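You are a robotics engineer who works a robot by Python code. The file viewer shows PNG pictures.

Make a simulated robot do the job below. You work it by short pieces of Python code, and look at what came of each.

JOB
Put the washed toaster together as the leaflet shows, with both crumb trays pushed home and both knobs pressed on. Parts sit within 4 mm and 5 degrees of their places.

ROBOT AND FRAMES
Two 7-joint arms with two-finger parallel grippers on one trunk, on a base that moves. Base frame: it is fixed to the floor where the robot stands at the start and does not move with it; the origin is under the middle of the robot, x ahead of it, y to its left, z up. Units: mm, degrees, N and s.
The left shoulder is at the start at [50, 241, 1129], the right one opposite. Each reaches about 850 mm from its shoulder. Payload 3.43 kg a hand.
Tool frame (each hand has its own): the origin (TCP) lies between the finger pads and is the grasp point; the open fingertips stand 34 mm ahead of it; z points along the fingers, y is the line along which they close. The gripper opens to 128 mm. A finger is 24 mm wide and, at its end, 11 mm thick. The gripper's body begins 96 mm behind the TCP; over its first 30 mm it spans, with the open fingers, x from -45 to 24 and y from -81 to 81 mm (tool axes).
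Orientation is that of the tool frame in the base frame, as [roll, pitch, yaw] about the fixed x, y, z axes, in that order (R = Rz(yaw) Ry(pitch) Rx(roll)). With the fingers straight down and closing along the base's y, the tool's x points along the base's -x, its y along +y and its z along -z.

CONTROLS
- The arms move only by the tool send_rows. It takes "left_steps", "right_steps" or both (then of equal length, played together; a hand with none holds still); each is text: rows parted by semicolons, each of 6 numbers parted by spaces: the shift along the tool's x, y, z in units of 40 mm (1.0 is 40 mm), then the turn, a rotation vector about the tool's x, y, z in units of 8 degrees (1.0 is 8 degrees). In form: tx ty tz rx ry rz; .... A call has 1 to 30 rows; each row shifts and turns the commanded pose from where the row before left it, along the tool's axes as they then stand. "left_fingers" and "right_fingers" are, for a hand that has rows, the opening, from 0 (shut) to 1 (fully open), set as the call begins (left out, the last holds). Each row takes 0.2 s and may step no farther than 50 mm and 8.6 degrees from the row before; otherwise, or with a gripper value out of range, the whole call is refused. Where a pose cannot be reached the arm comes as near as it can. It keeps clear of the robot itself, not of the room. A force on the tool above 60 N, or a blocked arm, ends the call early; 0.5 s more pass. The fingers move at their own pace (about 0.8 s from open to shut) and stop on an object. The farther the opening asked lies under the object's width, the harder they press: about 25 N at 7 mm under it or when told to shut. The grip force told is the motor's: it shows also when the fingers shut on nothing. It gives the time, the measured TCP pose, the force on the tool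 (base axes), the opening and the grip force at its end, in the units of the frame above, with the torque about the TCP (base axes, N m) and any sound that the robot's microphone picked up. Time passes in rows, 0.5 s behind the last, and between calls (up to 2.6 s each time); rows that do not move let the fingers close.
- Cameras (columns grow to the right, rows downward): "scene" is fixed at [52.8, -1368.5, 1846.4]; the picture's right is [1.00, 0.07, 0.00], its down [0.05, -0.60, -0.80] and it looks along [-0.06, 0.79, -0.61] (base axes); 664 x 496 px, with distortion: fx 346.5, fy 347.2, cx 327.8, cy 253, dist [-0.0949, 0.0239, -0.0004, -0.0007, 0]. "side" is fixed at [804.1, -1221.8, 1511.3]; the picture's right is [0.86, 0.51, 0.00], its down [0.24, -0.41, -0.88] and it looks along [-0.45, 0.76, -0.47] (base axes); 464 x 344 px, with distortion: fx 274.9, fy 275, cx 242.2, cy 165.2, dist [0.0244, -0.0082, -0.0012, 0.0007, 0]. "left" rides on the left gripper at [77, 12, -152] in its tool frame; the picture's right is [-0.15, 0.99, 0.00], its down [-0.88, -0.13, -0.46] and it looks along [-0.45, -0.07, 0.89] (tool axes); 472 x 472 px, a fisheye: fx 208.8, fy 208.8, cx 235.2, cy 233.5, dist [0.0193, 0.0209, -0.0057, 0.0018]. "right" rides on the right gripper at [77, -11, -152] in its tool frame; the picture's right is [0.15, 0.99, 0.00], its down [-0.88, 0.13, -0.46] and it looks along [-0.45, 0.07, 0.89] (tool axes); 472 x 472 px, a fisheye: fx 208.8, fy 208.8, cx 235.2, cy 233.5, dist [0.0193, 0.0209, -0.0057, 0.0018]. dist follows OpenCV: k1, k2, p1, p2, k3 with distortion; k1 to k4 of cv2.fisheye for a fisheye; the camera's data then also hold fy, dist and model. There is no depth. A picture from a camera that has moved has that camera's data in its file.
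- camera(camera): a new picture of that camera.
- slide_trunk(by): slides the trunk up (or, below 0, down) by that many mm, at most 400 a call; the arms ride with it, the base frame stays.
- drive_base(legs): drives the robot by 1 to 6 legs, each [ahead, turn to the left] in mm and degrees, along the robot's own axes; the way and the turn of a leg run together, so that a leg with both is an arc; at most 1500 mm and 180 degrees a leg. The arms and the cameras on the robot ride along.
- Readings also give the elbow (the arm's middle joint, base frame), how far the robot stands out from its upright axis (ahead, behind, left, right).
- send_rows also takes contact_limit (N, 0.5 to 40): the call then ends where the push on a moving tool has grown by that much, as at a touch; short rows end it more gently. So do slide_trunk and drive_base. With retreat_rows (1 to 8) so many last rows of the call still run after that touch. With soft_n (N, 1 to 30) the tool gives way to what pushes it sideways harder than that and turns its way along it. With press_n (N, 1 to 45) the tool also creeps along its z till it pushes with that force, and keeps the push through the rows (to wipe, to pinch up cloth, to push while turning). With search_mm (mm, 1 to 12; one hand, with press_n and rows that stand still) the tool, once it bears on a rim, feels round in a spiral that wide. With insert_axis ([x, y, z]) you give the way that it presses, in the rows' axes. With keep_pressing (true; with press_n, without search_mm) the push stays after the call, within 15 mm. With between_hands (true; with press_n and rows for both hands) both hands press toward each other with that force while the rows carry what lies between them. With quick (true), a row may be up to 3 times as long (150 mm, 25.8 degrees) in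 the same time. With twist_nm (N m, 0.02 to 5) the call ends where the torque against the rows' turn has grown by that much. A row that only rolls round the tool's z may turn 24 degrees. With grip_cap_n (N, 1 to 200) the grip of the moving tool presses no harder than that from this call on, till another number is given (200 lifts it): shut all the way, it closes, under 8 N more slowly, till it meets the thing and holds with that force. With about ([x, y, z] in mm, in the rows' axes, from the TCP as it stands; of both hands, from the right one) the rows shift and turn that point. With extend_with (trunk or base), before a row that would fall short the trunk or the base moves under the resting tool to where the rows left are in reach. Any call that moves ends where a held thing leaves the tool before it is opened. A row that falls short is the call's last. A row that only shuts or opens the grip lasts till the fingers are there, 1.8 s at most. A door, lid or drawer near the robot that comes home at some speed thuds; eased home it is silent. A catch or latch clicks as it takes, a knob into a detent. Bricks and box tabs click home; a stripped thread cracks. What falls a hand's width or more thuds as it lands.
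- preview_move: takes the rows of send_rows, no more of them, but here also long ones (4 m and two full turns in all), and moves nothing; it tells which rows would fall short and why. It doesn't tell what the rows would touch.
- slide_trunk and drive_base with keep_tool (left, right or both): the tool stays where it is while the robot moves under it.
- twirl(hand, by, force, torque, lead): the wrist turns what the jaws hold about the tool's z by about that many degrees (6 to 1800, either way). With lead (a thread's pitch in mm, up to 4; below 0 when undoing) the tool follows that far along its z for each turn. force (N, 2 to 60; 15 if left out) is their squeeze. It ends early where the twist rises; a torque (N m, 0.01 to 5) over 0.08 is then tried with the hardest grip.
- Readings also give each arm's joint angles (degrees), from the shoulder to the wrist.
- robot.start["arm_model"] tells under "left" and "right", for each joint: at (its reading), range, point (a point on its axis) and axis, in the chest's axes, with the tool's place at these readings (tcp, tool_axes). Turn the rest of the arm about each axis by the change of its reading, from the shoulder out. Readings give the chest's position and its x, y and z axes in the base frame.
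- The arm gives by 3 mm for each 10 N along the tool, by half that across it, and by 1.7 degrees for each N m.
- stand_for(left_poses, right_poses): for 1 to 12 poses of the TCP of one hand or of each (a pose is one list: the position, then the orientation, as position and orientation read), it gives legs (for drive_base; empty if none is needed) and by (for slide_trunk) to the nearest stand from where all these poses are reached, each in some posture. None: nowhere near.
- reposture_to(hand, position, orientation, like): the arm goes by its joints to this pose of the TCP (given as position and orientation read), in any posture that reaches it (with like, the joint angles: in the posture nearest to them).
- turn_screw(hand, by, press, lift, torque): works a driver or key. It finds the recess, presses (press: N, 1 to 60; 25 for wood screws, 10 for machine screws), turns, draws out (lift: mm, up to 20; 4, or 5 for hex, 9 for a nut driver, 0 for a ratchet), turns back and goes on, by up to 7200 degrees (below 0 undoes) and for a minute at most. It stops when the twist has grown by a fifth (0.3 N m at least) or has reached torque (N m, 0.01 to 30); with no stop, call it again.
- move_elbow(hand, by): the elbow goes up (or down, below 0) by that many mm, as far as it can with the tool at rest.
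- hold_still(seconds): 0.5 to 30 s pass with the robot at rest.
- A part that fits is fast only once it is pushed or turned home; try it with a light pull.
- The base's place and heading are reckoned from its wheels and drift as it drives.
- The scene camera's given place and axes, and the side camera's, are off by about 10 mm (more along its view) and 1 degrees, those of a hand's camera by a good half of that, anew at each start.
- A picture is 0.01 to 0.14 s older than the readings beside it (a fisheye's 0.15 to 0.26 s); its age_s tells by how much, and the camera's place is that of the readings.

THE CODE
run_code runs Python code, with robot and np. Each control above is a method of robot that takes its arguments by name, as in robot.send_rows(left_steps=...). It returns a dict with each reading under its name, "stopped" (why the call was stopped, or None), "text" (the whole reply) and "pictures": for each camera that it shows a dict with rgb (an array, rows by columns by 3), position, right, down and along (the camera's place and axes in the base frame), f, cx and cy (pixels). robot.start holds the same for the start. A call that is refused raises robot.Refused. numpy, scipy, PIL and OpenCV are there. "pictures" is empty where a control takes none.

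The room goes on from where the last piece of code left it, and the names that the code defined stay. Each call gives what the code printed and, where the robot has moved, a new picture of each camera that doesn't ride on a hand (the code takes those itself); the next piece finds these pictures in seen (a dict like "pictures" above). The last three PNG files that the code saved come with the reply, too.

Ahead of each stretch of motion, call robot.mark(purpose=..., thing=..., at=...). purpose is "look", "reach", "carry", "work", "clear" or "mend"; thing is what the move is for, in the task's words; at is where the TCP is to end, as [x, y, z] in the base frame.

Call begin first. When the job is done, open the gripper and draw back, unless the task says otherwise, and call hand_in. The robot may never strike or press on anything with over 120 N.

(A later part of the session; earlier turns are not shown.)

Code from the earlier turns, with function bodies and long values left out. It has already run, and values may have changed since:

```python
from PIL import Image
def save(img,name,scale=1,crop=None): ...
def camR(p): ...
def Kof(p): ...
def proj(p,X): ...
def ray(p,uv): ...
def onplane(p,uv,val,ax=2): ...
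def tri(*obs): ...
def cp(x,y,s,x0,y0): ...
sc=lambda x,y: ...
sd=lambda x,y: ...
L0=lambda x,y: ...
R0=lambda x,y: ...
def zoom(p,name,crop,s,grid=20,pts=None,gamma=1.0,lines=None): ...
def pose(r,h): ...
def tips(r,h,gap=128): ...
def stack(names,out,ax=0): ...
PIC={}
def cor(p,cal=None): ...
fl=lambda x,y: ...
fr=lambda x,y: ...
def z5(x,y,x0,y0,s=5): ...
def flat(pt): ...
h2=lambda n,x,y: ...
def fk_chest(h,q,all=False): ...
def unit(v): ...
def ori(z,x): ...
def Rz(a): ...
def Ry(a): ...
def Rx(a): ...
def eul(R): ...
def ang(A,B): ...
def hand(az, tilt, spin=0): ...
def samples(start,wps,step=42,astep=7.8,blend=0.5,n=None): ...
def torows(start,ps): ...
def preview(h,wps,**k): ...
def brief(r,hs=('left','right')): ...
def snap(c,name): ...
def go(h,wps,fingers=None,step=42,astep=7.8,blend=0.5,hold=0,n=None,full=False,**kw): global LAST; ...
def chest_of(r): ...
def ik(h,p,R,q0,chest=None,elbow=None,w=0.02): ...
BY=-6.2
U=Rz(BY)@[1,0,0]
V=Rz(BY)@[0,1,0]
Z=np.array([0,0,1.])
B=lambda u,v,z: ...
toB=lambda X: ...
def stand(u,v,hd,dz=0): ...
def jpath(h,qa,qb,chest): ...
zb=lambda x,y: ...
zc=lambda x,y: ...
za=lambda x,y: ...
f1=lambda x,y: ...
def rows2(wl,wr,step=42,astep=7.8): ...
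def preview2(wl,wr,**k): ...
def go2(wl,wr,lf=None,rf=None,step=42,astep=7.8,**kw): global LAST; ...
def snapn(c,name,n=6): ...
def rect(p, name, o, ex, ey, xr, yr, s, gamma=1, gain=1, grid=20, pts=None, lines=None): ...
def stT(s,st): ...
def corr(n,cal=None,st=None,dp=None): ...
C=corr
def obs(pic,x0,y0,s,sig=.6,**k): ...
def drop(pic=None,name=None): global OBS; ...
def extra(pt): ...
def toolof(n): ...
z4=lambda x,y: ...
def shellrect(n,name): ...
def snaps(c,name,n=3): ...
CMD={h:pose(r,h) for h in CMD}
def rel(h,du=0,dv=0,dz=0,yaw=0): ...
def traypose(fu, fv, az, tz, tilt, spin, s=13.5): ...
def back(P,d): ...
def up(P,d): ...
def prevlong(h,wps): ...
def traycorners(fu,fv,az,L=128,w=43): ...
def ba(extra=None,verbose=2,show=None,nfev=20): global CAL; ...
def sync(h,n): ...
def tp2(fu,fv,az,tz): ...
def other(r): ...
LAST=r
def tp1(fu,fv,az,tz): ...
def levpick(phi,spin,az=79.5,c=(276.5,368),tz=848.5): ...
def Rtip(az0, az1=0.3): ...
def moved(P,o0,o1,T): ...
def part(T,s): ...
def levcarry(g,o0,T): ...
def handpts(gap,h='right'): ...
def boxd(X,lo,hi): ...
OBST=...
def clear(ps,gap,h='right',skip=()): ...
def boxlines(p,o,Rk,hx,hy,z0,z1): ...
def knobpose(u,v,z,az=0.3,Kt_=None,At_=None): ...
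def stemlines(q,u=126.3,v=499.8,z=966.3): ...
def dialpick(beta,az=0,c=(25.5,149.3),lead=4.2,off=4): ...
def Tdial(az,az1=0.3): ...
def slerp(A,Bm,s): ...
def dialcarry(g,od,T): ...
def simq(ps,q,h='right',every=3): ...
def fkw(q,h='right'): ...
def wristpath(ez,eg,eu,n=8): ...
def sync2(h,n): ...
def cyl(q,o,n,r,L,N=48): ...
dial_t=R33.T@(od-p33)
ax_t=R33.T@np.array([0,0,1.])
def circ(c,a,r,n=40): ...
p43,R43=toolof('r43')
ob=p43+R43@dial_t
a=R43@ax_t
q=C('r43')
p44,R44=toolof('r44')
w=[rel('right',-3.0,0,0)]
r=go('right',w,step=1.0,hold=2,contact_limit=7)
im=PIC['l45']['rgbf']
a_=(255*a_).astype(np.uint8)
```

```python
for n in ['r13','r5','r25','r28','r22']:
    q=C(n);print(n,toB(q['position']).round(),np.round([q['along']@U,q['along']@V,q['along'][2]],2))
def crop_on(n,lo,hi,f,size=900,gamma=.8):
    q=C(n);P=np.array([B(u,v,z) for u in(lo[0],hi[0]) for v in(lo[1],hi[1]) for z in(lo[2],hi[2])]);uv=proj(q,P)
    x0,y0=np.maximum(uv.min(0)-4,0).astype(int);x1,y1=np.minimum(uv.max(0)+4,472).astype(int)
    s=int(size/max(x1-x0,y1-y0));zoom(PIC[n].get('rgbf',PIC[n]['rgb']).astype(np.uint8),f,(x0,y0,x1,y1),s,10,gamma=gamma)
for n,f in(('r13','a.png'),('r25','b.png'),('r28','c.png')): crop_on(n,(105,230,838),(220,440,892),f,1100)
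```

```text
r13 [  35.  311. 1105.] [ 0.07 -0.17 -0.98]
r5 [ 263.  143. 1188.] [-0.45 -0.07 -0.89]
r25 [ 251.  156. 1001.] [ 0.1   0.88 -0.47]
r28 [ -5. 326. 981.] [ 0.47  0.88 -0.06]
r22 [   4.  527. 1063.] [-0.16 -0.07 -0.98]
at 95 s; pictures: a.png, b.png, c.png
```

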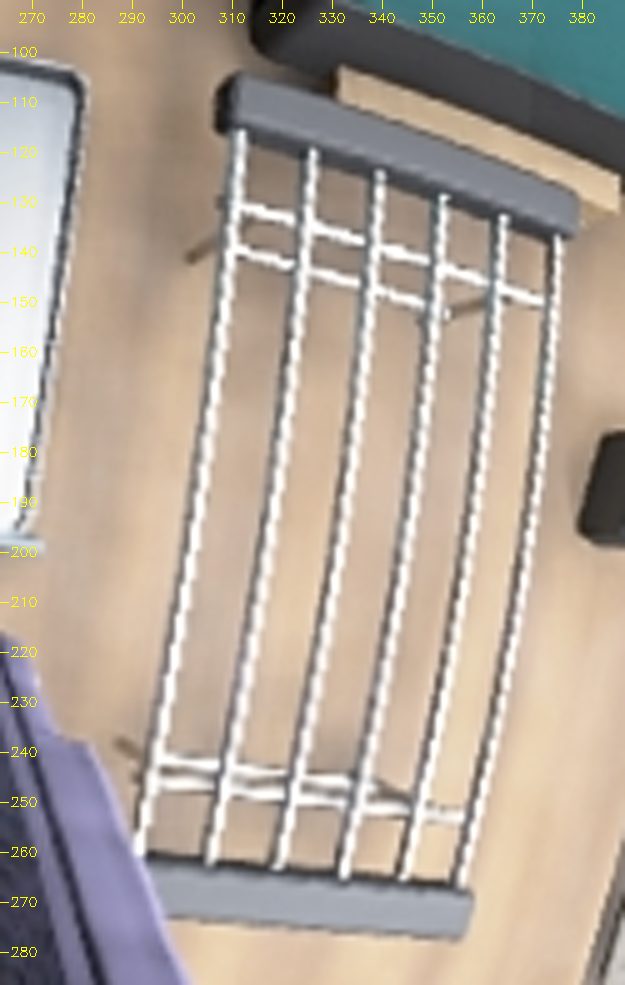

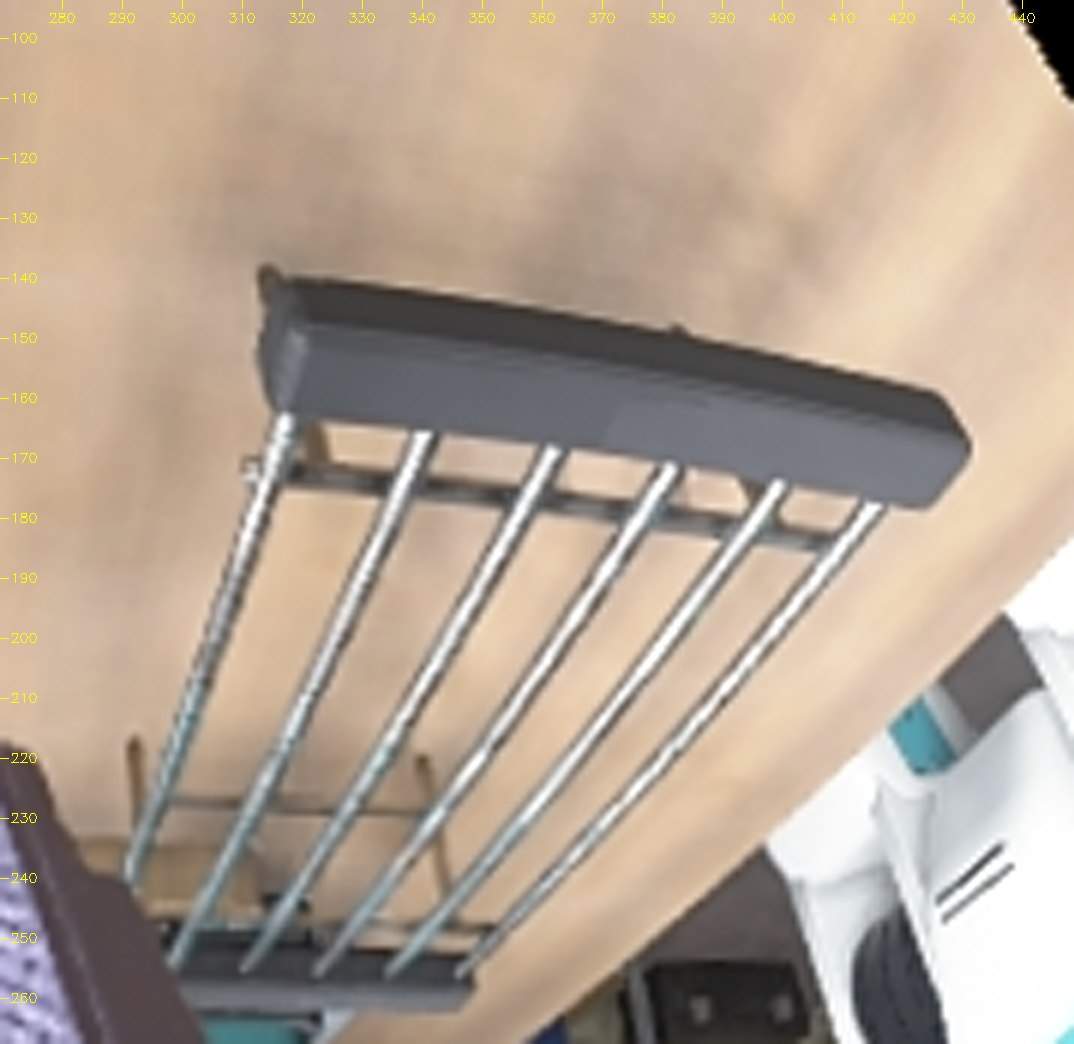

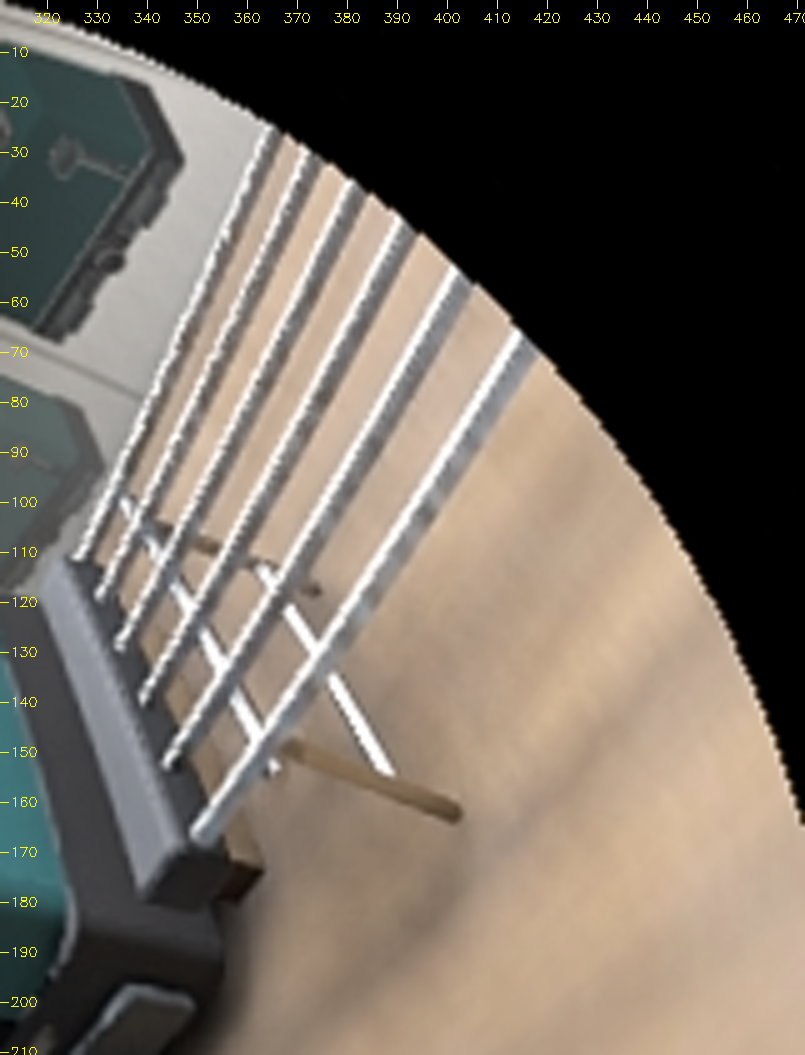

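```python
def tb(*obs):
    X,e=tri(*[(C(n),uv) for n,uv in obs]);return np.round(toB(X),1),e
def op(n,uv,z): return np.round(toB(onplane(C(n),uv,z)),1)
print('foot near,L',tb(('r13',(301.5,142)),('r25',(340,220.3)),('r28',(402,162.3))))
print('foot far,L',tb(('r25',(292,217)),('r28',(374,117.8))))
print('foot near,R',tb(('r13',(287.3,238)),('r25',(382.5,149))))
for n,uv in (('r13',(301.5,142)),('r25',(340,220.3)),('r28',(402,162.3)),('r25',(292,217)),('r28',(374,117.8)),('r13',(287.3,238)),('r25',(382.5,149)),('r25',(314.5,139))): print(n,op(n,uv,839.8))
print('low wire near,L',tb(('r25',(342,229.3)),('r28',(389,155.5))))
print('low wire far,L',tb(('r25',(292.7,227)),('r28',(362.3,112.7)),('r13',(352.5,152.7))))
print('wire1 at L bar',tb(('r13',(311.8,115.5)),('r25',(346.3,255.7)),('r28',(350.3,167))))
print('wire6 at L bar',tb(('r13',(375.3,137)),('r28',(326,111))))
crop_on('r22',(105,230,838),(220,440,892),'a.png',1000)
crop_on('r5',(105,230,838),(220,440,892),'b.png',1000)
print([k for k in PIC])
```

```text
foot near,L (array([125.7, 400.4, 838.8]), [[1.4, -0.7], [0.9, -0.4], [1.0, 0.2]])
foot far,L (array([199.7, 401.9, 838.4]), [[-0.1, 0.3], [0.4, -0.0]])
foot near,R (array([125.2, 268.3, 837.9]), [[0.4, -0.3], [0.5, -0.4]])
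r13 [123.4 398.6 839.8]
r25 [127.4 400.1 839.8]
r28 [125.8 400.7 839.8]
r25 [200.1 399.  839.8]
r28 [198.4 401.7 839.8]
r13 [124.1 268.  839.8]
r25 [127.  267.5 839.8]
r25 [199.2 267.6 839.8]
low wire near,L (array([127.1, 400. , 855.3]), [[-0.1, 0.3], [0.5, 0.0]])
low wire far,L (array([198.1, 400.8, 854.3]), [[1.1, -0.3], [1.6, 0.3], [2.0, -0.6]])
wire1 at L bar (array([117.4, 417.6, 888. ]), [[1.0, 0.1], [0.3, 0.3], [1.1, 0.8]])
wire6 at L bar (array([202.5, 415.5, 892.8]), [[0.0, 0.0], [-0.0, 0.0]])
['scene0', 'side0', 'left0', 'right0', 'r1', 'scene1', 'side1', 'r2', 'l2', 'scene2', 'side2', 'r3', 'l3', 'scene3', 'side3', 'r4', 'scene4', 'side4', 'r5', 'scene5', 'side5', 'r6', 'r7', 'l7', 'r8', 'l8', 'r9', 'l9', 'scene9', 'side9', 'r10', 'l10', 'r11', 'l11', 'r12', 'l12', 'r13', 'l13', 'l14', 'l15', 'r15', 'l16', 'r16', 'l17', 'r17', 'l18', 'l19', 'l20', 'l21', 'r21', 'l22', 'r22', 'l23', 'r23', 'r24', 'r25', 'l25', 'r26', 'r27', 'r28', 'l28', 'r29', 'l29', 'r30', 'r31', 'l31', 'r32', 'r33', 'l40', 'r40', 'r41', 'l41', 'l42', 'r42', 'r43', 'l43', 'r44', 'l44', 'r45', 'l45']
at 95 s; pictures: a.png, b.png
```

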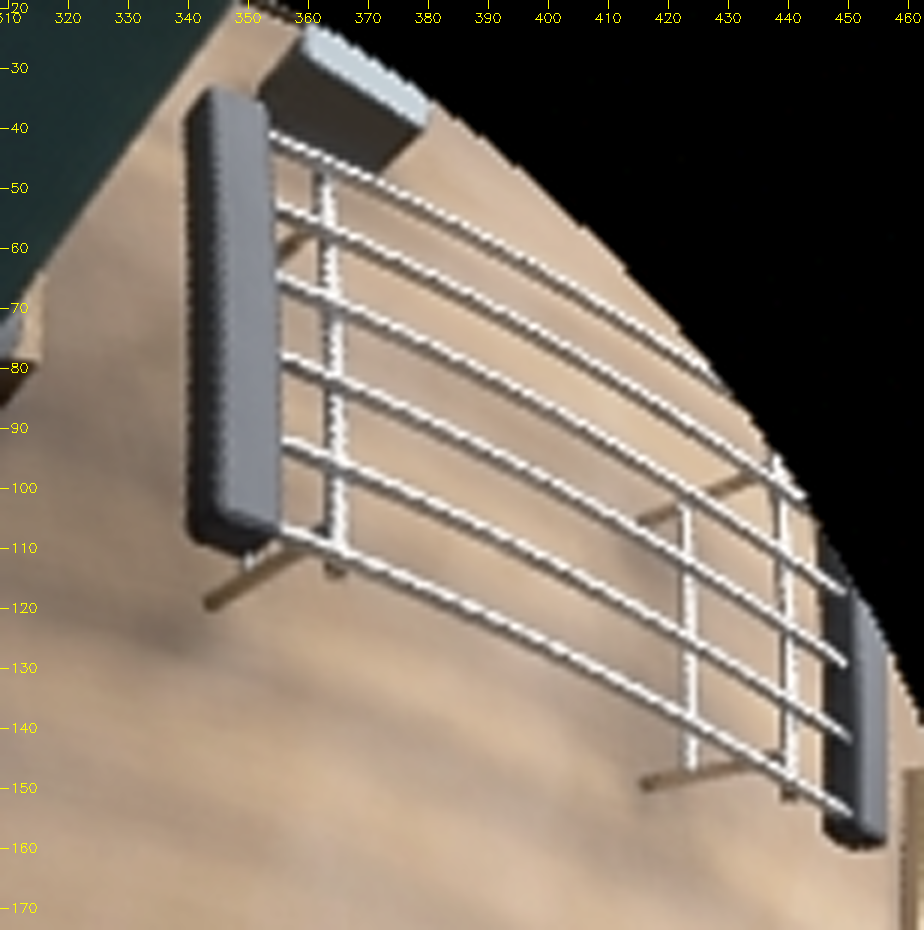

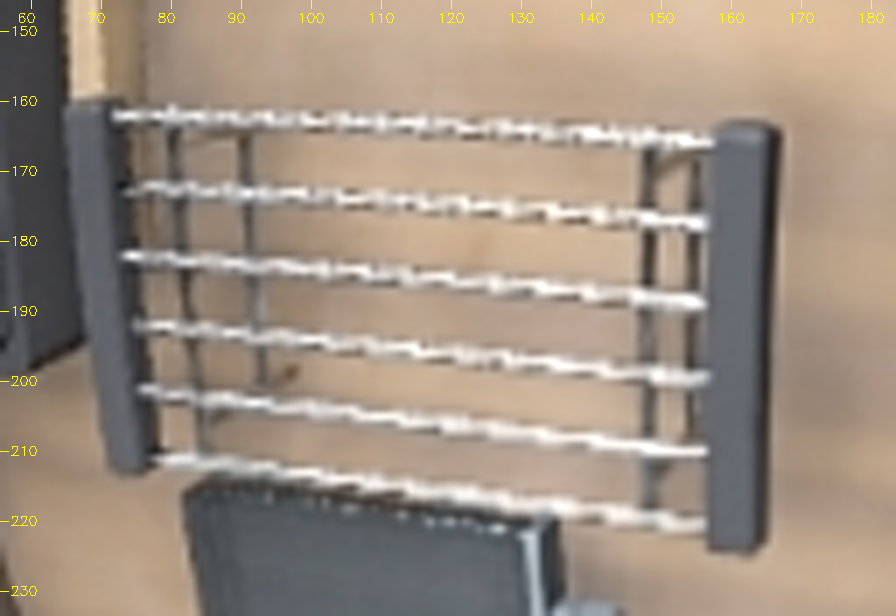

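```python
def rackseg(hw=45,zw=49.5,ul=36.7,vl=66.2,zl=16.5,vb=90,bw=7,bh=6,bl=49):
    S=[]
    for u in np.linspace(-hw,hw,6): S.append(((u,-vb+bw,zw),(u,vb-bw,zw)))
    for s in(-1,1):
        S.append(((-hw-2,s*vl,zw-3),(hw+2,s*vl,zw-3)));S.append(((-ul,s*vl,zl),(ul,s*vl,zl)))
        for t in(-1,1): S.append(((t*ul,s*vl,0),(t*ul,s*vl,zw-3)))
        c=[(-bl,s*vb-bw),(bl,s*vb-bw),(bl,s*vb+bw),(-bl,s*vb+bw)]
        for i in range(4): S.append(((*c[i],zw+bh),(*c[(i+1)%4],zw+bh)))
    return np.array(S,float)
def racklines(q,o,Rr,S=None):
    S=rackseg() if S is None else S
    t=np.linspace(0,1,12)[:,None]
    return [proj(q,o+(a+(b-a)*t)@Rr.T) for a,b in S]
def show_rack(n,o,Rr,f,size=1000,S=None,gamma=.8,extra=[]):
    q=C(n);L=racklines(q,o,Rr,S);uv=np.vstack(L)
    x0,y0=np.maximum(uv.min(0)-8,0).astype(int);x1,y1=np.minimum(uv.max(0)+8,472).astype(int)
    s=max(1,int(size/max(x1-x0,y1-y0)));zoom(PIC[n].get('rgbf',PIC[n]['rgb']).astype(np.uint8),f,(x0,y0,x1,y1),s,10,gamma=gamma,lines=L+extra)
ork=B(162.5,334.3,838.3);Rrk=Rz(BY+0)
for n,f in(('r13','a.png'),('r25','b.png'),('r22','c.png')): show_rack(n,ork,Rrk,f)
q0=np.array(LAST['right_joint angles'])
g0=pose(LAST,'right')
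for az,tilt,spin in((90,0,0),(-90,0,0),(90,20,0),(90,20,180),(90,35,0),(90,35,180)):
    R=hand(BY+az,tilt,spin);d=R[:,2]
    pk=(B(162.5,334.3,888)-d*20,R);pl=(B(205.5,590.5,1050)-d*20,R)
    w=[(g0[0]-U*35+Z*10,g0[1]),(B(70,480,965),slerp(g0[1],R,.45)),up(pk,60),pk,up(pk,150),(B(190,470,1130),R),up(pl,45),pl]
    ps=samples(g0,w,blend=.3)
    q,out=simq(ps,q0,every=4);print(az,tilt,spin,len(ps),round(ang(g0[1],R)))
    for o in out: print('   ',o)
```

```text
90 0 0 28 106
    (0, [79, -4, -133, 114, -160, 109, 142], 0.0, [24, 409, 1159])
    (4, [106, 16, -140, 138, -158, 78, 121], 0.0, [30, 297, 1301])
    (8, [128, 41, -147, 135, -127, 41, 57], 0.0, [-49, 165, 1364])
    (12, [125, 47, -142, 110, -77, 51, -23], 0.0, [-58, 143, 1345])
    (16, [116, 43, -140, 96, -72, 59, -44], 0.0, [-32, 161, 1321])
    (20, [129, 40, -132, 93, -61, 76, -45], 0.0, [-51, 174, 1377])
    (24, [124, 16, -123, 73, -52, 82, -40], 0.0, [-8, 296, 1392])
    (27, [116, 4, -123, 62, -52, 78, -37], 0.0, [13, 365, 1355])
-90 0 0 28 106
    (0, [79, -4, -133, 114, -160, 109, 143], 0.0, [23, 409, 1156])
    (4, [83, 15, -113, 126, -143, 110, 150], 0.0, [36, 311, 1183])
    (8, [84, 36, -96, 126, -123, 102, 151], 0.0, [7, 201, 1200])
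    (12, [82, 51, -86, 109, -104, 92, 143], 0.0, [-38, 133, 1203])
    (16, [78, 54, -85, 96, -98, 86, 139], 0.0, [-50, 122, 1191])
    (20, [92, 48, -79, 93, -88, 103, 143], 0.0, [-24, 148, 1243])
    (24, [98, 21, -79, 73, -87, 106, 149], 0.0, [31, 277, 1277])
    (27, [94, 9, -82, 62, -91, 100, 150], 0.0, [40, 345, 1255])
90 20 0 27 98
    (0, [79, -4, -133, 114, -160, 109, 142], 0.0, [24, 409, 1159])
    (4, [112, 12, -147, 140, -164, 75, 131], 10.4, [24, 315, 1329])
    (8, [77, 72, -93, 133, -122, 49, 17], 0.0, [-126, 64, 1203])
    (12, [82, 67, -88, 102, -80, 68, -47], 0.0, [-104, 76, 1211])
    (16, [83, 65, -87, 95, -77, 75, -56], 0.0, [-91, 85, 1213])
    (20, [95, 54, -82, 92, -72, 88, -44], 0.0, [-46, 124, 1251])
    (24, [99, 29, -83, 78, -74, 86, -33], 0.0, [21, 237, 1274])
    (26, [94, 24, -86, 75, -77, 80, -32], 0.0, [30, 262, 1253])
90 20 180 29 116
    (0, [79, -4, -133, 114, -160, 109, 143], 0.0, [23, 408, 1156])
    (4, [83, 18, -113, 129, -146, 104, 149], 0.0, [34, 291, 1186])
    (8, [85, 43, -97, 131, -124, 90, 147], 0.0, [-10, 168, 1208])
    (12, [83, 60, -88, 115, -99, 76, 135], 0.0, [-72, 99, 1211])
    (16, [76, 63, -86, 93, -80, 71, 122], 0.0, [-89, 88, 1194])
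    (20, [88, 63, -80, 95, -75, 85, 128], 0.0, [-84, 88, 1227])
    (24, [97, 42, -79, 85, -74, 90, 143], 0.0, [-8, 174, 1262])
    (28, [92, 24, -83, 75, -79, 82, 148], 0.0, [31, 262, 1245])
90 35 0 26 93
    (0, [79, -4, -134, 114, -161, 109, 143], 0.0, [24, 408, 1159])
    (4, [114, 12, -147, 141, -164, 75, 132], 30.0, [21, 317, 1337])
    (8, [10, 63, -19, 128, -111, 57, -14], 0.0, [-196, 72, 1087])
    (12, [35, 55, -24, 90, -87, 89, -64], 0.0, [-123, 102, 1089])
    (16, [41, 56, -24, 90, -84, 95, -62], 0.0, [-110, 103, 1106])
    (20, [62, 42, -31, 90, -87, 102, -43], 0.0, [-32, 165, 1132])
    (24, [70, 22, -42, 81, -97, 95, -35], 0.0, [20, 265, 1144])
    (25, [65, 23, -43, 82, -99, 92, -37], 0.0, [11, 260, 1122])
90 35 180 30 125
    (0, [79, -4, -133, 114, -160, 109, 143], 0.0, [23, 408, 1156])
    (4, [85, 20, -115, 130, -147, 99, 149], 0.0, [34, 282, 1193])
    (8, [88, 47, -101, 133, -125, 80, 145], 0.0, [-22, 149, 1219])
    (12, [85, 65, -93, 117, -94, 65, 126], 0.0, [-94, 81, 1216])
    (16, [78, 69, -88, 90, -62, 67, 108], 0.0, [-111, 71, 1204])
    (20, [82, 70, -85, 90, -60, 73, 111], 0.0, [-114, 69, 1214])
    (24, [94, 56, -82, 90, -61, 78, 130], 0.0, [-56, 114, 1245])
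    (28, [95, 33, -85, 81, -66, 70, 142], 0.0, [14, 214, 1255])
    (29, [91, 34, -87, 82, -68, 66, 140], 0.0, [14, 213, 1237])
at 95 s; pictures: a.png, b.png, c.png
```

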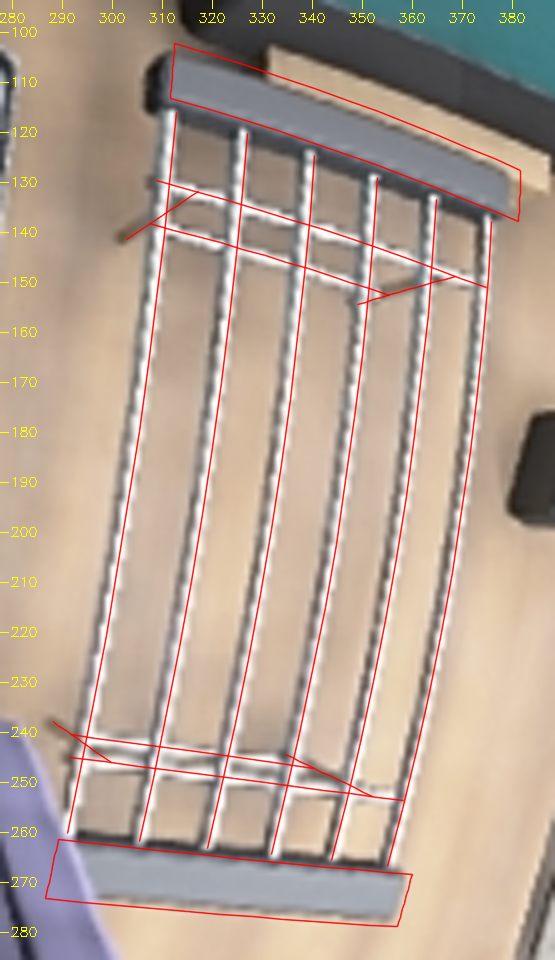

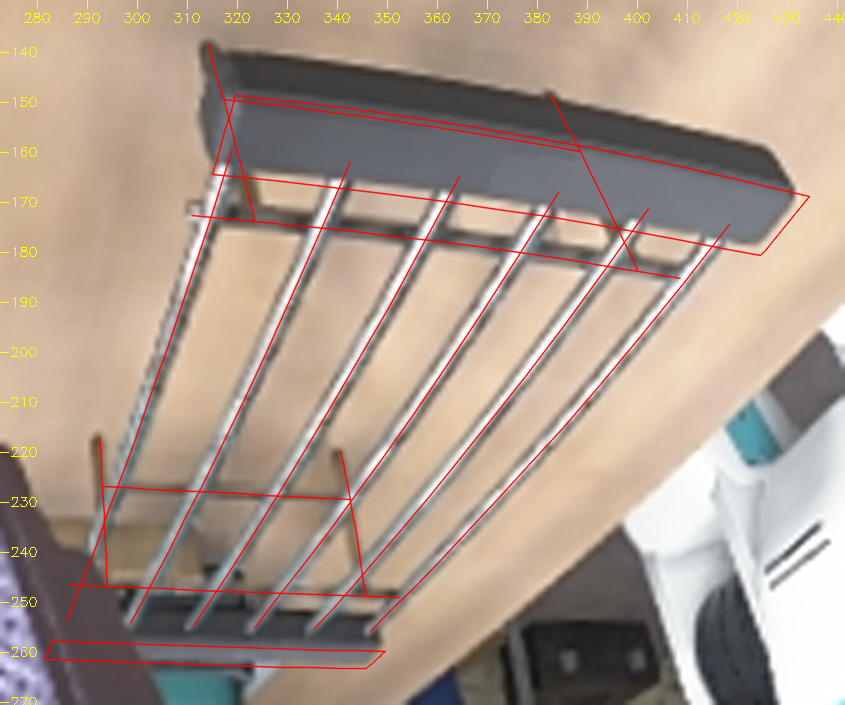

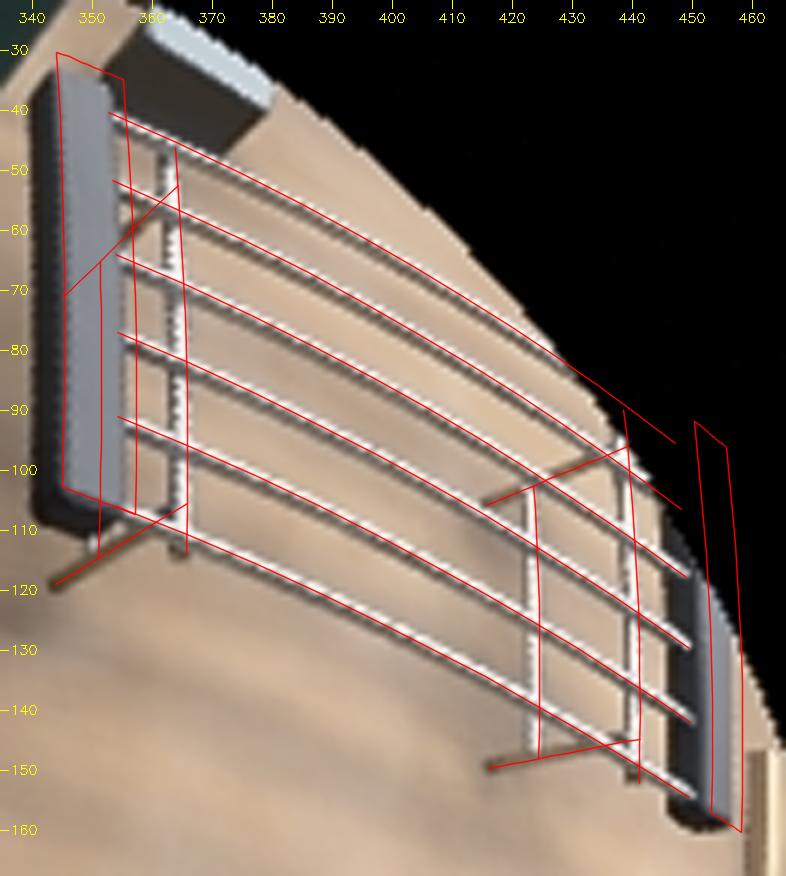

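```python
OBST['dial']=((114,574,848),(133,606,880))
g0=CMD['right']
Rg=hand(BY-90,0,0)
pk=(B(162.5,334.3,887+20),Rg)
w1=[(g0[0]-U*22+Z*2,g0[1]),(g0[0]-U*48+Z*18,g0[1])]
w2=[(B(45,500,950),slerp(g0[1],Rg,.35)),(B(110,370,985),slerp(g0[1],Rg,.85)),up(pk,55)]
ps1=samples(g0,w1);ps2=samples(w1[-1],w2)
print(len(ps1),len(ps2),clear(ps2,128),clear(ps2,60))
pl=(B(205.5,590.5,1050+20),Rg)
preview('right',w1+w2+[pk,up(pk,150),(B(190,470,1130),Rg),up(pl,45),pl])
print([ (j['range']) for j in robot.start['arm_model']['right']['joints']] if 'joints' in robot.start['arm_model']['right'] else robot.start['arm_model']['right'].keys())
```

```text
2 14 {'toasterf': (0.0, 6), 'rackf': (39.1, 13), 'tabRf': (44.4, 0), 'tabLf': (36.5, 0), 'knobf': (0.0, 6), 'dialf': (37.3, 1), 'boardf': (32.7, 0)} {'toasterf': (13.5, 7), 'rackf': (37.0, 13), 'tabRf': (42.7, 0), 'knobf': (5.8, 6), 'dialf': (36.0, 0), 'boardf': (34.5, 0)}
28 rows: every row is in reach
dict_keys(['at', 'range', 'point', 'axis', 'slides', 'tcp', 'tool_axes'])
at 95 s; pictures: scene, side
```

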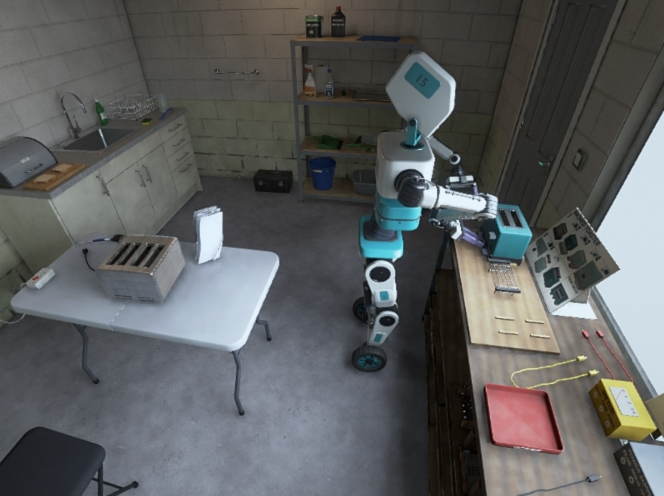

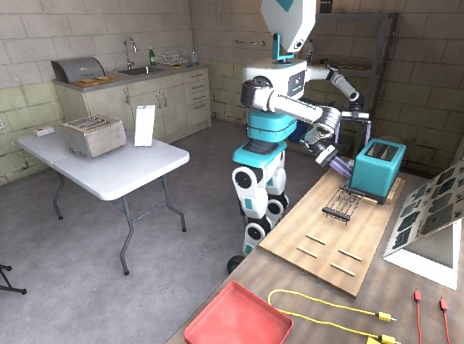

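```python
print(robot.start['arm_model']['right']['range'])
w2=[(B(15,480,925),slerp(g0[1],Rg,.22)),(B(55,345,980),slerp(g0[1],Rg,.68)),(B(140,330,985),slerp(g0[1],Rg,.97)),up(pk,55)]
ps2=samples(w1[-1],w2)
print(len(ps2),clear(ps2,128))
q,out=simq(ps1+ps2,q0,every=2)
for o in out: print(o)
preview('right',w1+w2+[pk])
```

```text
[[-66.0, 170.0], [-23.0, 147.0], [-147.0, 147.0], [2.0, 144.0], [-164.0, 164.0], [-115.0, 115.0], [-172.0, 172.0]]
15 {'toasterf': (30.2, 6), 'rackf': (39.1, 14), 'knobf': (19.7, 5), 'dialf': (43.6, 0), 'boardf': (31.6, 0)}
(0, [79, -5, -134, 112, -161, 107, 142], 0.0, [23, 410, 1155])
(2, [79, 0, -130, 122, -157, 115, 148], 0.0, [28, 388, 1158])
(4, [84, 10, -127, 135, -149, 115, 160], 0.0, [37, 334, 1184])
(6, [87, 25, -120, 141, -142, 110, 161], 0.0, [29, 258, 1205])
(8, [91, 40, -113, 143, -133, 102, 158], 0.0, [-2, 181, 1226])
(10, [95, 54, -107, 140, -120, 94, 153], 0.0, [-46, 123, 1241])
(12, [97, 60, -103, 130, -108, 89, 147], 0.0, [-70, 100, 1246])
(14, [96, 59, -100, 115, -97, 86, 143], 0.0, [-68, 102, 1246])
(16, [92, 54, -99, 97, -90, 83, 139], 0.0, [-46, 122, 1235])
17 rows: every row is in reach
at 95 s; pictures: scene, side
```

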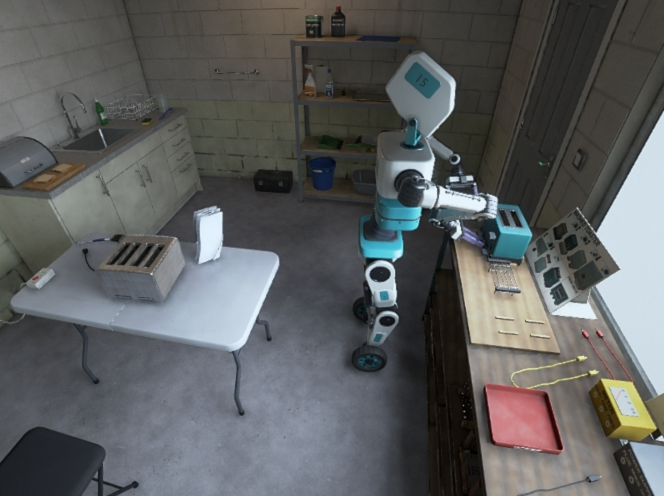

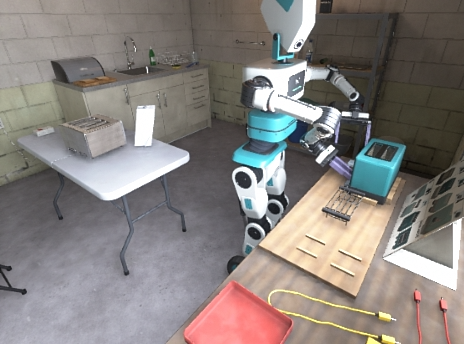

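```python
Ra=hand(BY+0.5,52,0);Rb=Rz(-22)@hand(BY,26,0)
w1=[(g0[0]-U*28+Z*4,slerp(g0[1],Ra,.2)),(B(42,560,900),Ra),(B(35,425,948),Rb)]
w2=[(B(95,335,980),slerp(Rb,Rg,.62)),up(pk,55)]
ps1=samples(g0,w1);ps2=samples(w1[-1],w2)
print(len(ps1),clear(ps1,37));print(len(ps2),clear(ps2,128))
for i,P in enumerate(ps1[:3]): print(i,toB(P[0]).round(1),clear([P],37))
q,out=simq(ps1+ps2,q0,every=2)
for o in out: print(o)
r=robot.preview_move(right_steps=torows(g0,ps1+ps2));print(r['text'])
```

```text
7 {'toasterf': (37.8, 0), 'tabRf': (23.9, 0), 'tabLf': (31.7, 0), 'flangef': (35.0, 0), 'flange2f': (35.4, 0), 'dialf': (19.1, 0), 'boardf': (14.6, 0)}
10 {'toasterf': (24.2, 1), 'rackf': (39.1, 9), 'knobf': (21.9, 0)}
0 [ 59.7 585.1 880.8] {'toasterf': (37.8, 0), 'tabRf': (23.9, 0), 'tabLf': (31.7, 0), 'flangef': (35.0, 0), 'flange2f': (35.4, 0), 'dialf': (19.1, 0), 'boardf': (14.6, 0)}
1 [ 45.  560.9 897.8] {'tabRf': (36.0, 0), 'dialf': (35.3, 0), 'boardf': (29.3, 0)}
2 [ 40.7 534.2 909.2] {'dialf': (43.1, 0), 'boardf': (38.5, 0)}
(0, [80, -2, -132, 116, -158, 106, 142], 0.0, [27, 398, 1165])
(2, [86, 10, -125, 130, -149, 102, 140], 0.0, [39, 332, 1199])
(4, [90, 25, -118, 136, -137, 97, 137], 0.0, [29, 257, 1223])
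(6, [95, 40, -113, 138, -122, 91, 130], 0.0, [-2, 181, 1245])
(8, [97, 48, -109, 134, -115, 88, 131], 0.0, [-27, 145, 1250])
(10, [98, 55, -106, 129, -107, 87, 131], 0.0, [-50, 118, 1251])
(12, [98, 58, -104, 121, -100, 86, 133], 0.0, [-65, 105, 1250])
(14, [96, 57, -102, 110, -94, 84, 136], 0.0, [-60, 109, 1246])
(16, [93, 54, -100, 97, -89, 82, 139], 0.0, [-46, 122, 1238])
every row is in reach
at 95 s; pictures: scene, side
```

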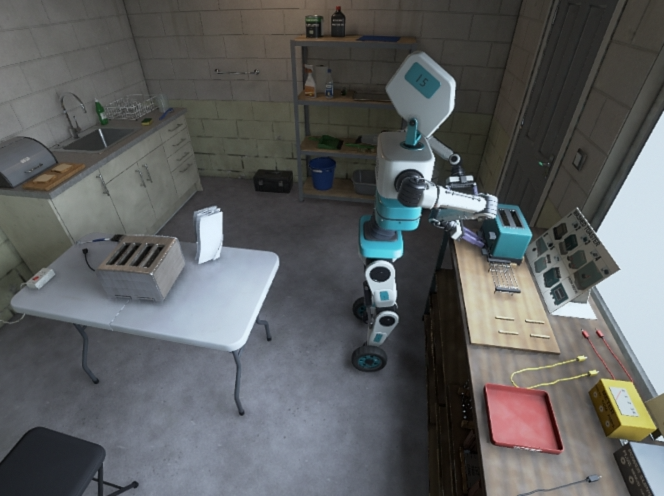

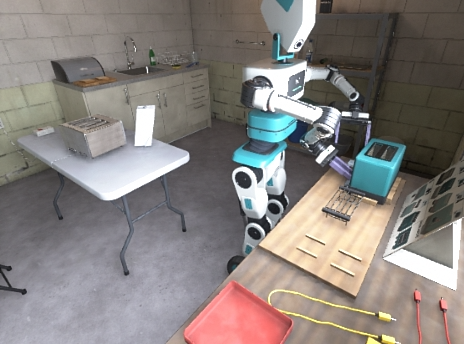

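```python
def play(h,ps,fingers=None,**kw):
    global LAST
    k={h+'_steps':torows(CMD[h],ps)}
    if fingers is not None: k[h+'_fingers']=fingers
    r=robot.send_rows(**k,**kw);LAST=r
    CMD[h]=pose(r,h) if (r['stopped'] or 'press_n' in kw or 'soft_n' in kw) else ps[-1]
    brief(r,[h]);return r
s0=(g0[0]-U*20+Z*1.5,g0[1])
Rb=Rz(-24)@hand(BY,24,0)
w1=[(B(45,575,892),Ra),(B(35,390,955),Rb)]
w2=[(B(100,330,980),slerp(Rb,Rg,.62)),up(pk,55)]
ps1=[s0]+samples(s0,w1);ps2=samples(w1[-1],w2)
print(clear(ps1[1:],37),clear(ps2,128))
robot.mark(purpose='clear',thing='dial knob',at=[float(x) for x in w1[-1][0]])
r=play('right',[g0],fingers=37/128)
if not r['stopped'] and r['right_finger_gap']>34:
    r=play('right',ps1);other(r)
    if not r['stopped']:
        robot.mark(purpose='reach',thing='warming rack',at=[float(x) for x in pk[0]])
        r=play('right',ps2+[ps2[-1]],fingers=1.0);other(r)
snaps('right','r46',4);snaps('left','l46',6)
show_rack('r46',ork,Rrk,'a.png')
im=PIC['l46']['rgbf']; a_=np.clip((im-3)/130.,0,1)**.7; a_=(255*a_).astype(np.uint8)
zoom(a_,'b.png',(210,160,310,290),8,10)
print(toB(toolof('r46')[0]),toB(pose(r,'right')[0]))
```

```text
{'toasterf': (42.5, 0), 'tabRf': (25.2, 0), 'tabLf': (37.9, 0), 'flangef': (40.1, 0), 'flange2f': (41.0, 0), 'dialf': (23.8, 0), 'boardf': (17.7, 0)} {'toasterf': (38.9, 2), 'rackf': (39.1, 8), 'knobf': (40.9, 0)}
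t 95.8 stopped: None []
right [657.9, -28.9, 871.6] [178.9, -63.2, -4.9] F [0.1, 1.1, -0.4] T [-0.01, -0.01, -0.03] gap 36.9 0.0 q [79.9, -3.1, -134.2, 108.9, -161.4, 102.5, 141.2] elbow [574.1, -205.2, 1161.3]
   off cmd [-0.8 -1.7 -0.6] 0.07
t 97.9 stopped: None []
right [579.8, -220.7, 956.6] [179.9, -23.6, -30.1] F [0.2, 0.3, -0.4] T [-0.01, -0.02, 0.01] gap 36.9 0.1 q [97.8, 48.9, -113.2, 140.6, -120.1, 88.4, 125.1] elbow [488.1, -460.5, 1254.0]
   off cmd [-1.1  0.4  1.6] 0.41
['t: 97.9'] {}
t 100.2 stopped: None []
right [701.5, -289.6, 961.3] [179.5, -0.2, -96.5] F [-0.3, 0.7, 0.0] T [-0.02, 0.01, 0.0] gap 128.2 0.0 q [96.4, 53.1, -103.9, 96.5, -86.9, 81.4, 139.3] elbow [473.1, -473.3, 1243.3]
   off cmd [-0.2  0.6 -0.7] 0.62
['t: 100.2'] {}
[161.29828232 333.51042559 961.24745065] [162.28181859 334.88508679 961.3       ]
at 100 s; pictures: scene, side, a.png, b.png
```

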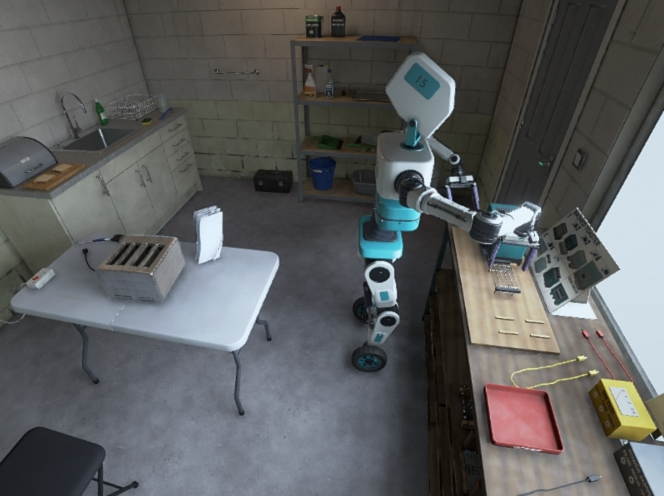

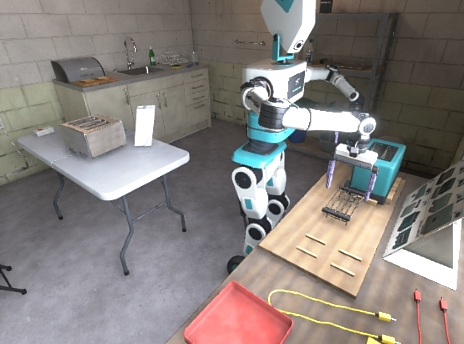

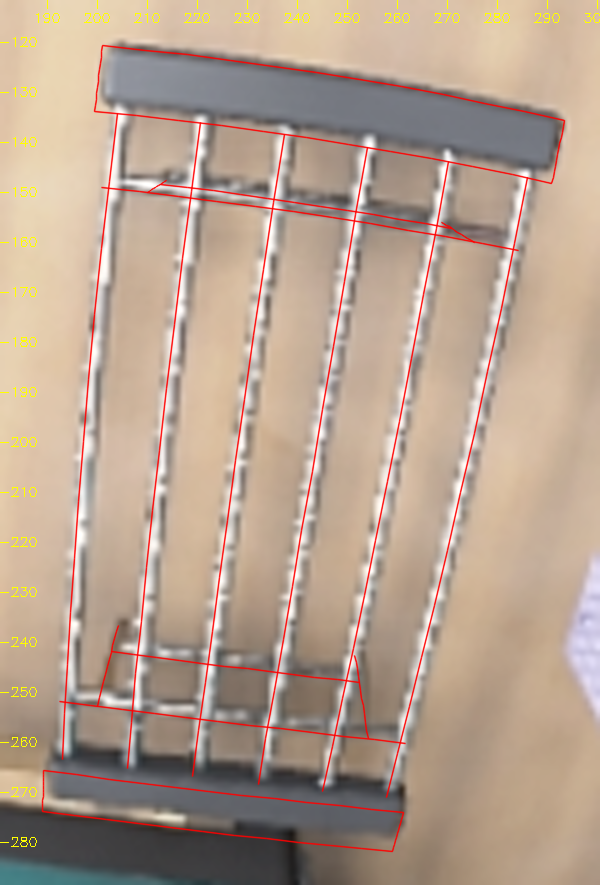

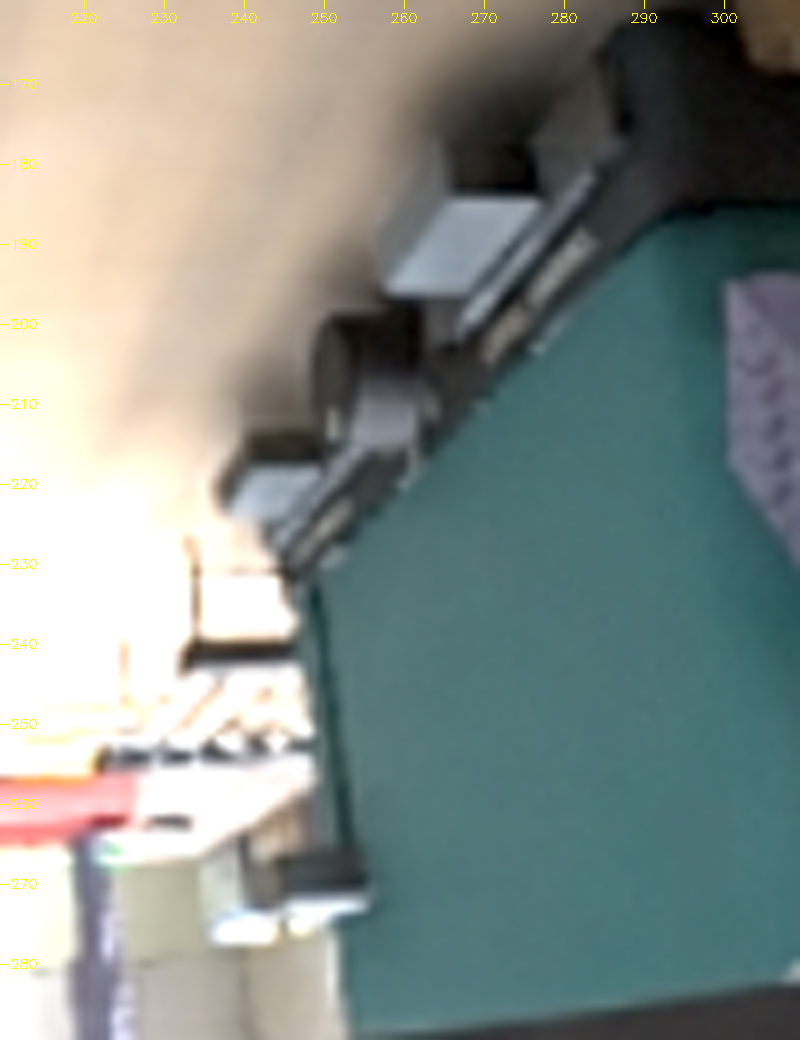

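```python
sync2('right','r46')
g=(B(162.8,333.8,907),Rg)
robot.mark(purpose='reach',thing='warming rack',at=[float(x) for x in g[0]])
r=go('right',[g],step=28,fingers=118/128)
if not r['stopped']:
    r=play('right',[CMD['right']],fingers=0.0,grip_cap_n=18);other(r)
snaps('right','r47',6)
p47,R47=toolof('r47');print(toB(p47),toB(pose(r,'right')[0]))
show_rack('r47',ork,Rrk,'a.png')
zoom(PIC['r47'],'b.png',(130,60,350,320),4,10,gamma=.9)
```

```text
t 101.1 stopped: None []
right [704.0, -290.7, 907.8] [-179.6, -0.1, -95.9] F [-0.2, -0.4, 0.5] T [0.02, 0.0, 0.03] gap 118.0 0.0 q [91.1, 52.2, -107.0, 95.4, -91.2, 73.6, 139.4] elbow [476.6, -472.2, 1226.3]
   off cmd [2.1 0.  0.8] 0.51
t 102.9 stopped: None []
right [704.0, -290.9, 908.0] [-179.5, 0.0, -96.0] F [-0.4, -0.4, -0.2] T [0.05, 0.03, 0.02] gap 93.0 16.6 q [91.1, 52.3, -107.0, 95.5, -91.3, 73.6, 139.4] elbow [478.5, -474.1, 1226.5]
   off cmd [ 2.1 -0.2  1. ] 0.54
['t: 102.9'] {'left_mean force': [0.08, 0.07, -0.19], 'right_mean force': [-0.02, 0.08, 0.1]}
[162.57307909 333.62543558 907.04817653] [164.90759517 333.86268892 908.        ]
at 103 s; pictures: scene, side, a.png, b.png
```

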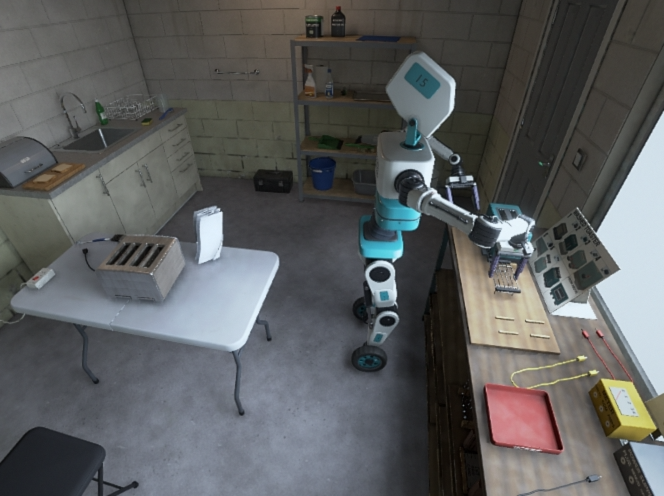

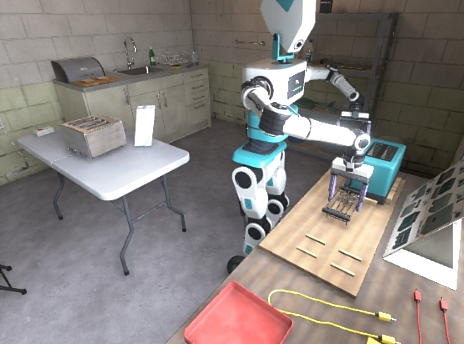

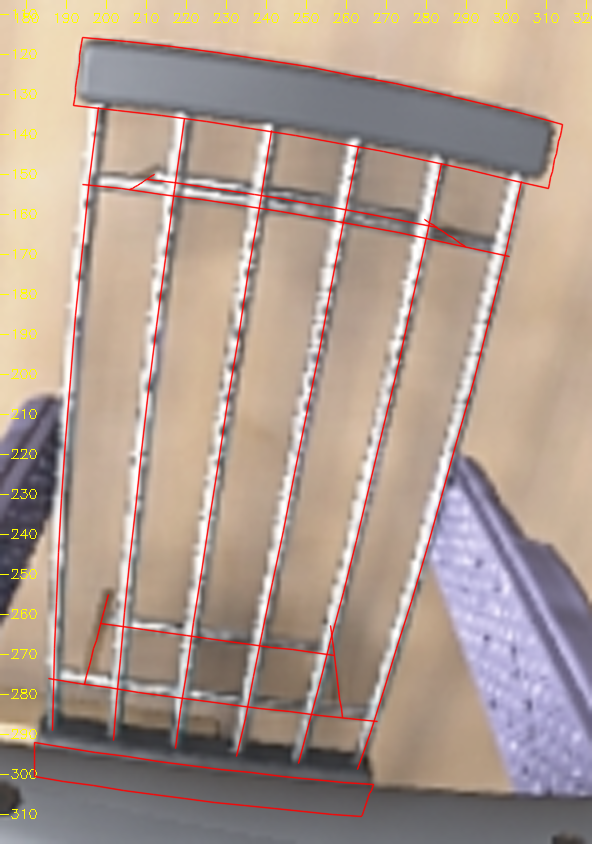

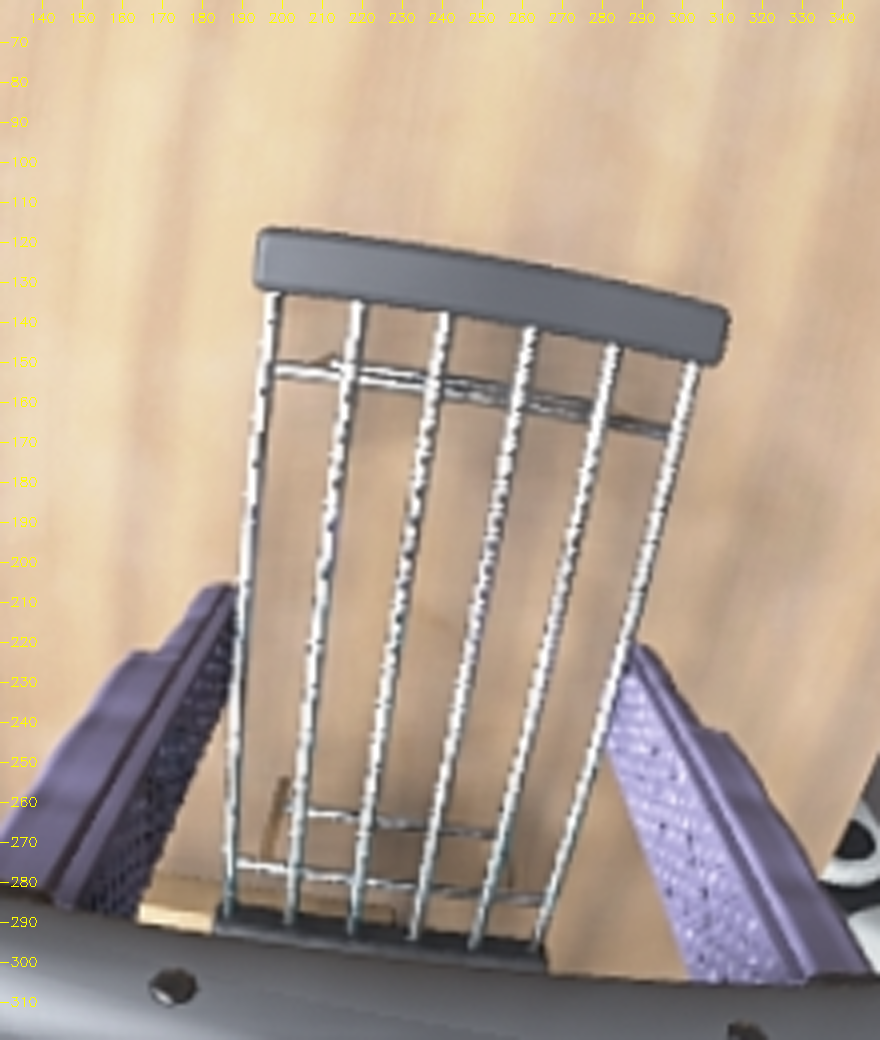

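```python
q=C('r47')
def rk_rect(n,o,Rr,z,f,s=5,**k):
    return rect(C(n),f,o+Rr@[0,0,z],Rr@[1,0,0],Rr@[0,1,0],(-60,60),(-105,105),s,grid=10,**k)
hl=lambda y:[(-60,y),(60,y)];vl_=lambda x:[(x,-105),(x,105)]
a=rk_rect('r47',ork,Rrk,49,None,lines=[vl_(45),vl_(-45)])
b=rk_rect('r47',ork,Rrk,46,None,lines=[hl(66.2),hl(-66.2)])
c=rk_rect('r47',ork,Rrk,16.5,None,lines=[hl(66.2),hl(-66.2),vl_(36.7),vl_(-36.7)])
Image.fromarray(np.hstack([a,b,c])).save('a.png')
g=CMD['right']
wc=[(B(170,326,1000),Rg),(B(185,335,1118),Rg),(B(203,470,1135),Rg),(B(205.5,575,1122),Rg),(B(205.5,590.5,1096),Rg)]
ps=samples(g,wc);print(len(ps),clear(ps,93,skip=('rack',)))
S=rackseg().reshape(-1,3);rt=(ork+S@Rrk.T-p47)@R47
for P in ps:
    X=toB(P[0]+rt@P[1].T);print(toB(P[0]).round(),round(boxd(X,*OBST['toaster']).min(),1))
preview('right',wc)
```

```text
12 {}
[166. 330. 947.] 35.1
[169. 328. 987.] 37.5
[ 174.  328. 1028.] 37.1
[ 179.  331. 1067.] 50.9
[ 184.  343. 1099.] 54.4
[ 189.  368. 1119.] 43.9
[ 194.  405. 1127.] 41.7
[ 199.  444. 1131.] 45.9
[ 203.  484. 1131.] 46.5
[ 204.  525. 1128.] 43.2
[ 205.  565. 1123.] 37.9
[ 205.  590. 1096.] 10.9
12 rows: every row is in reach
at 103 s; pictures: scene, side, a.png
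```

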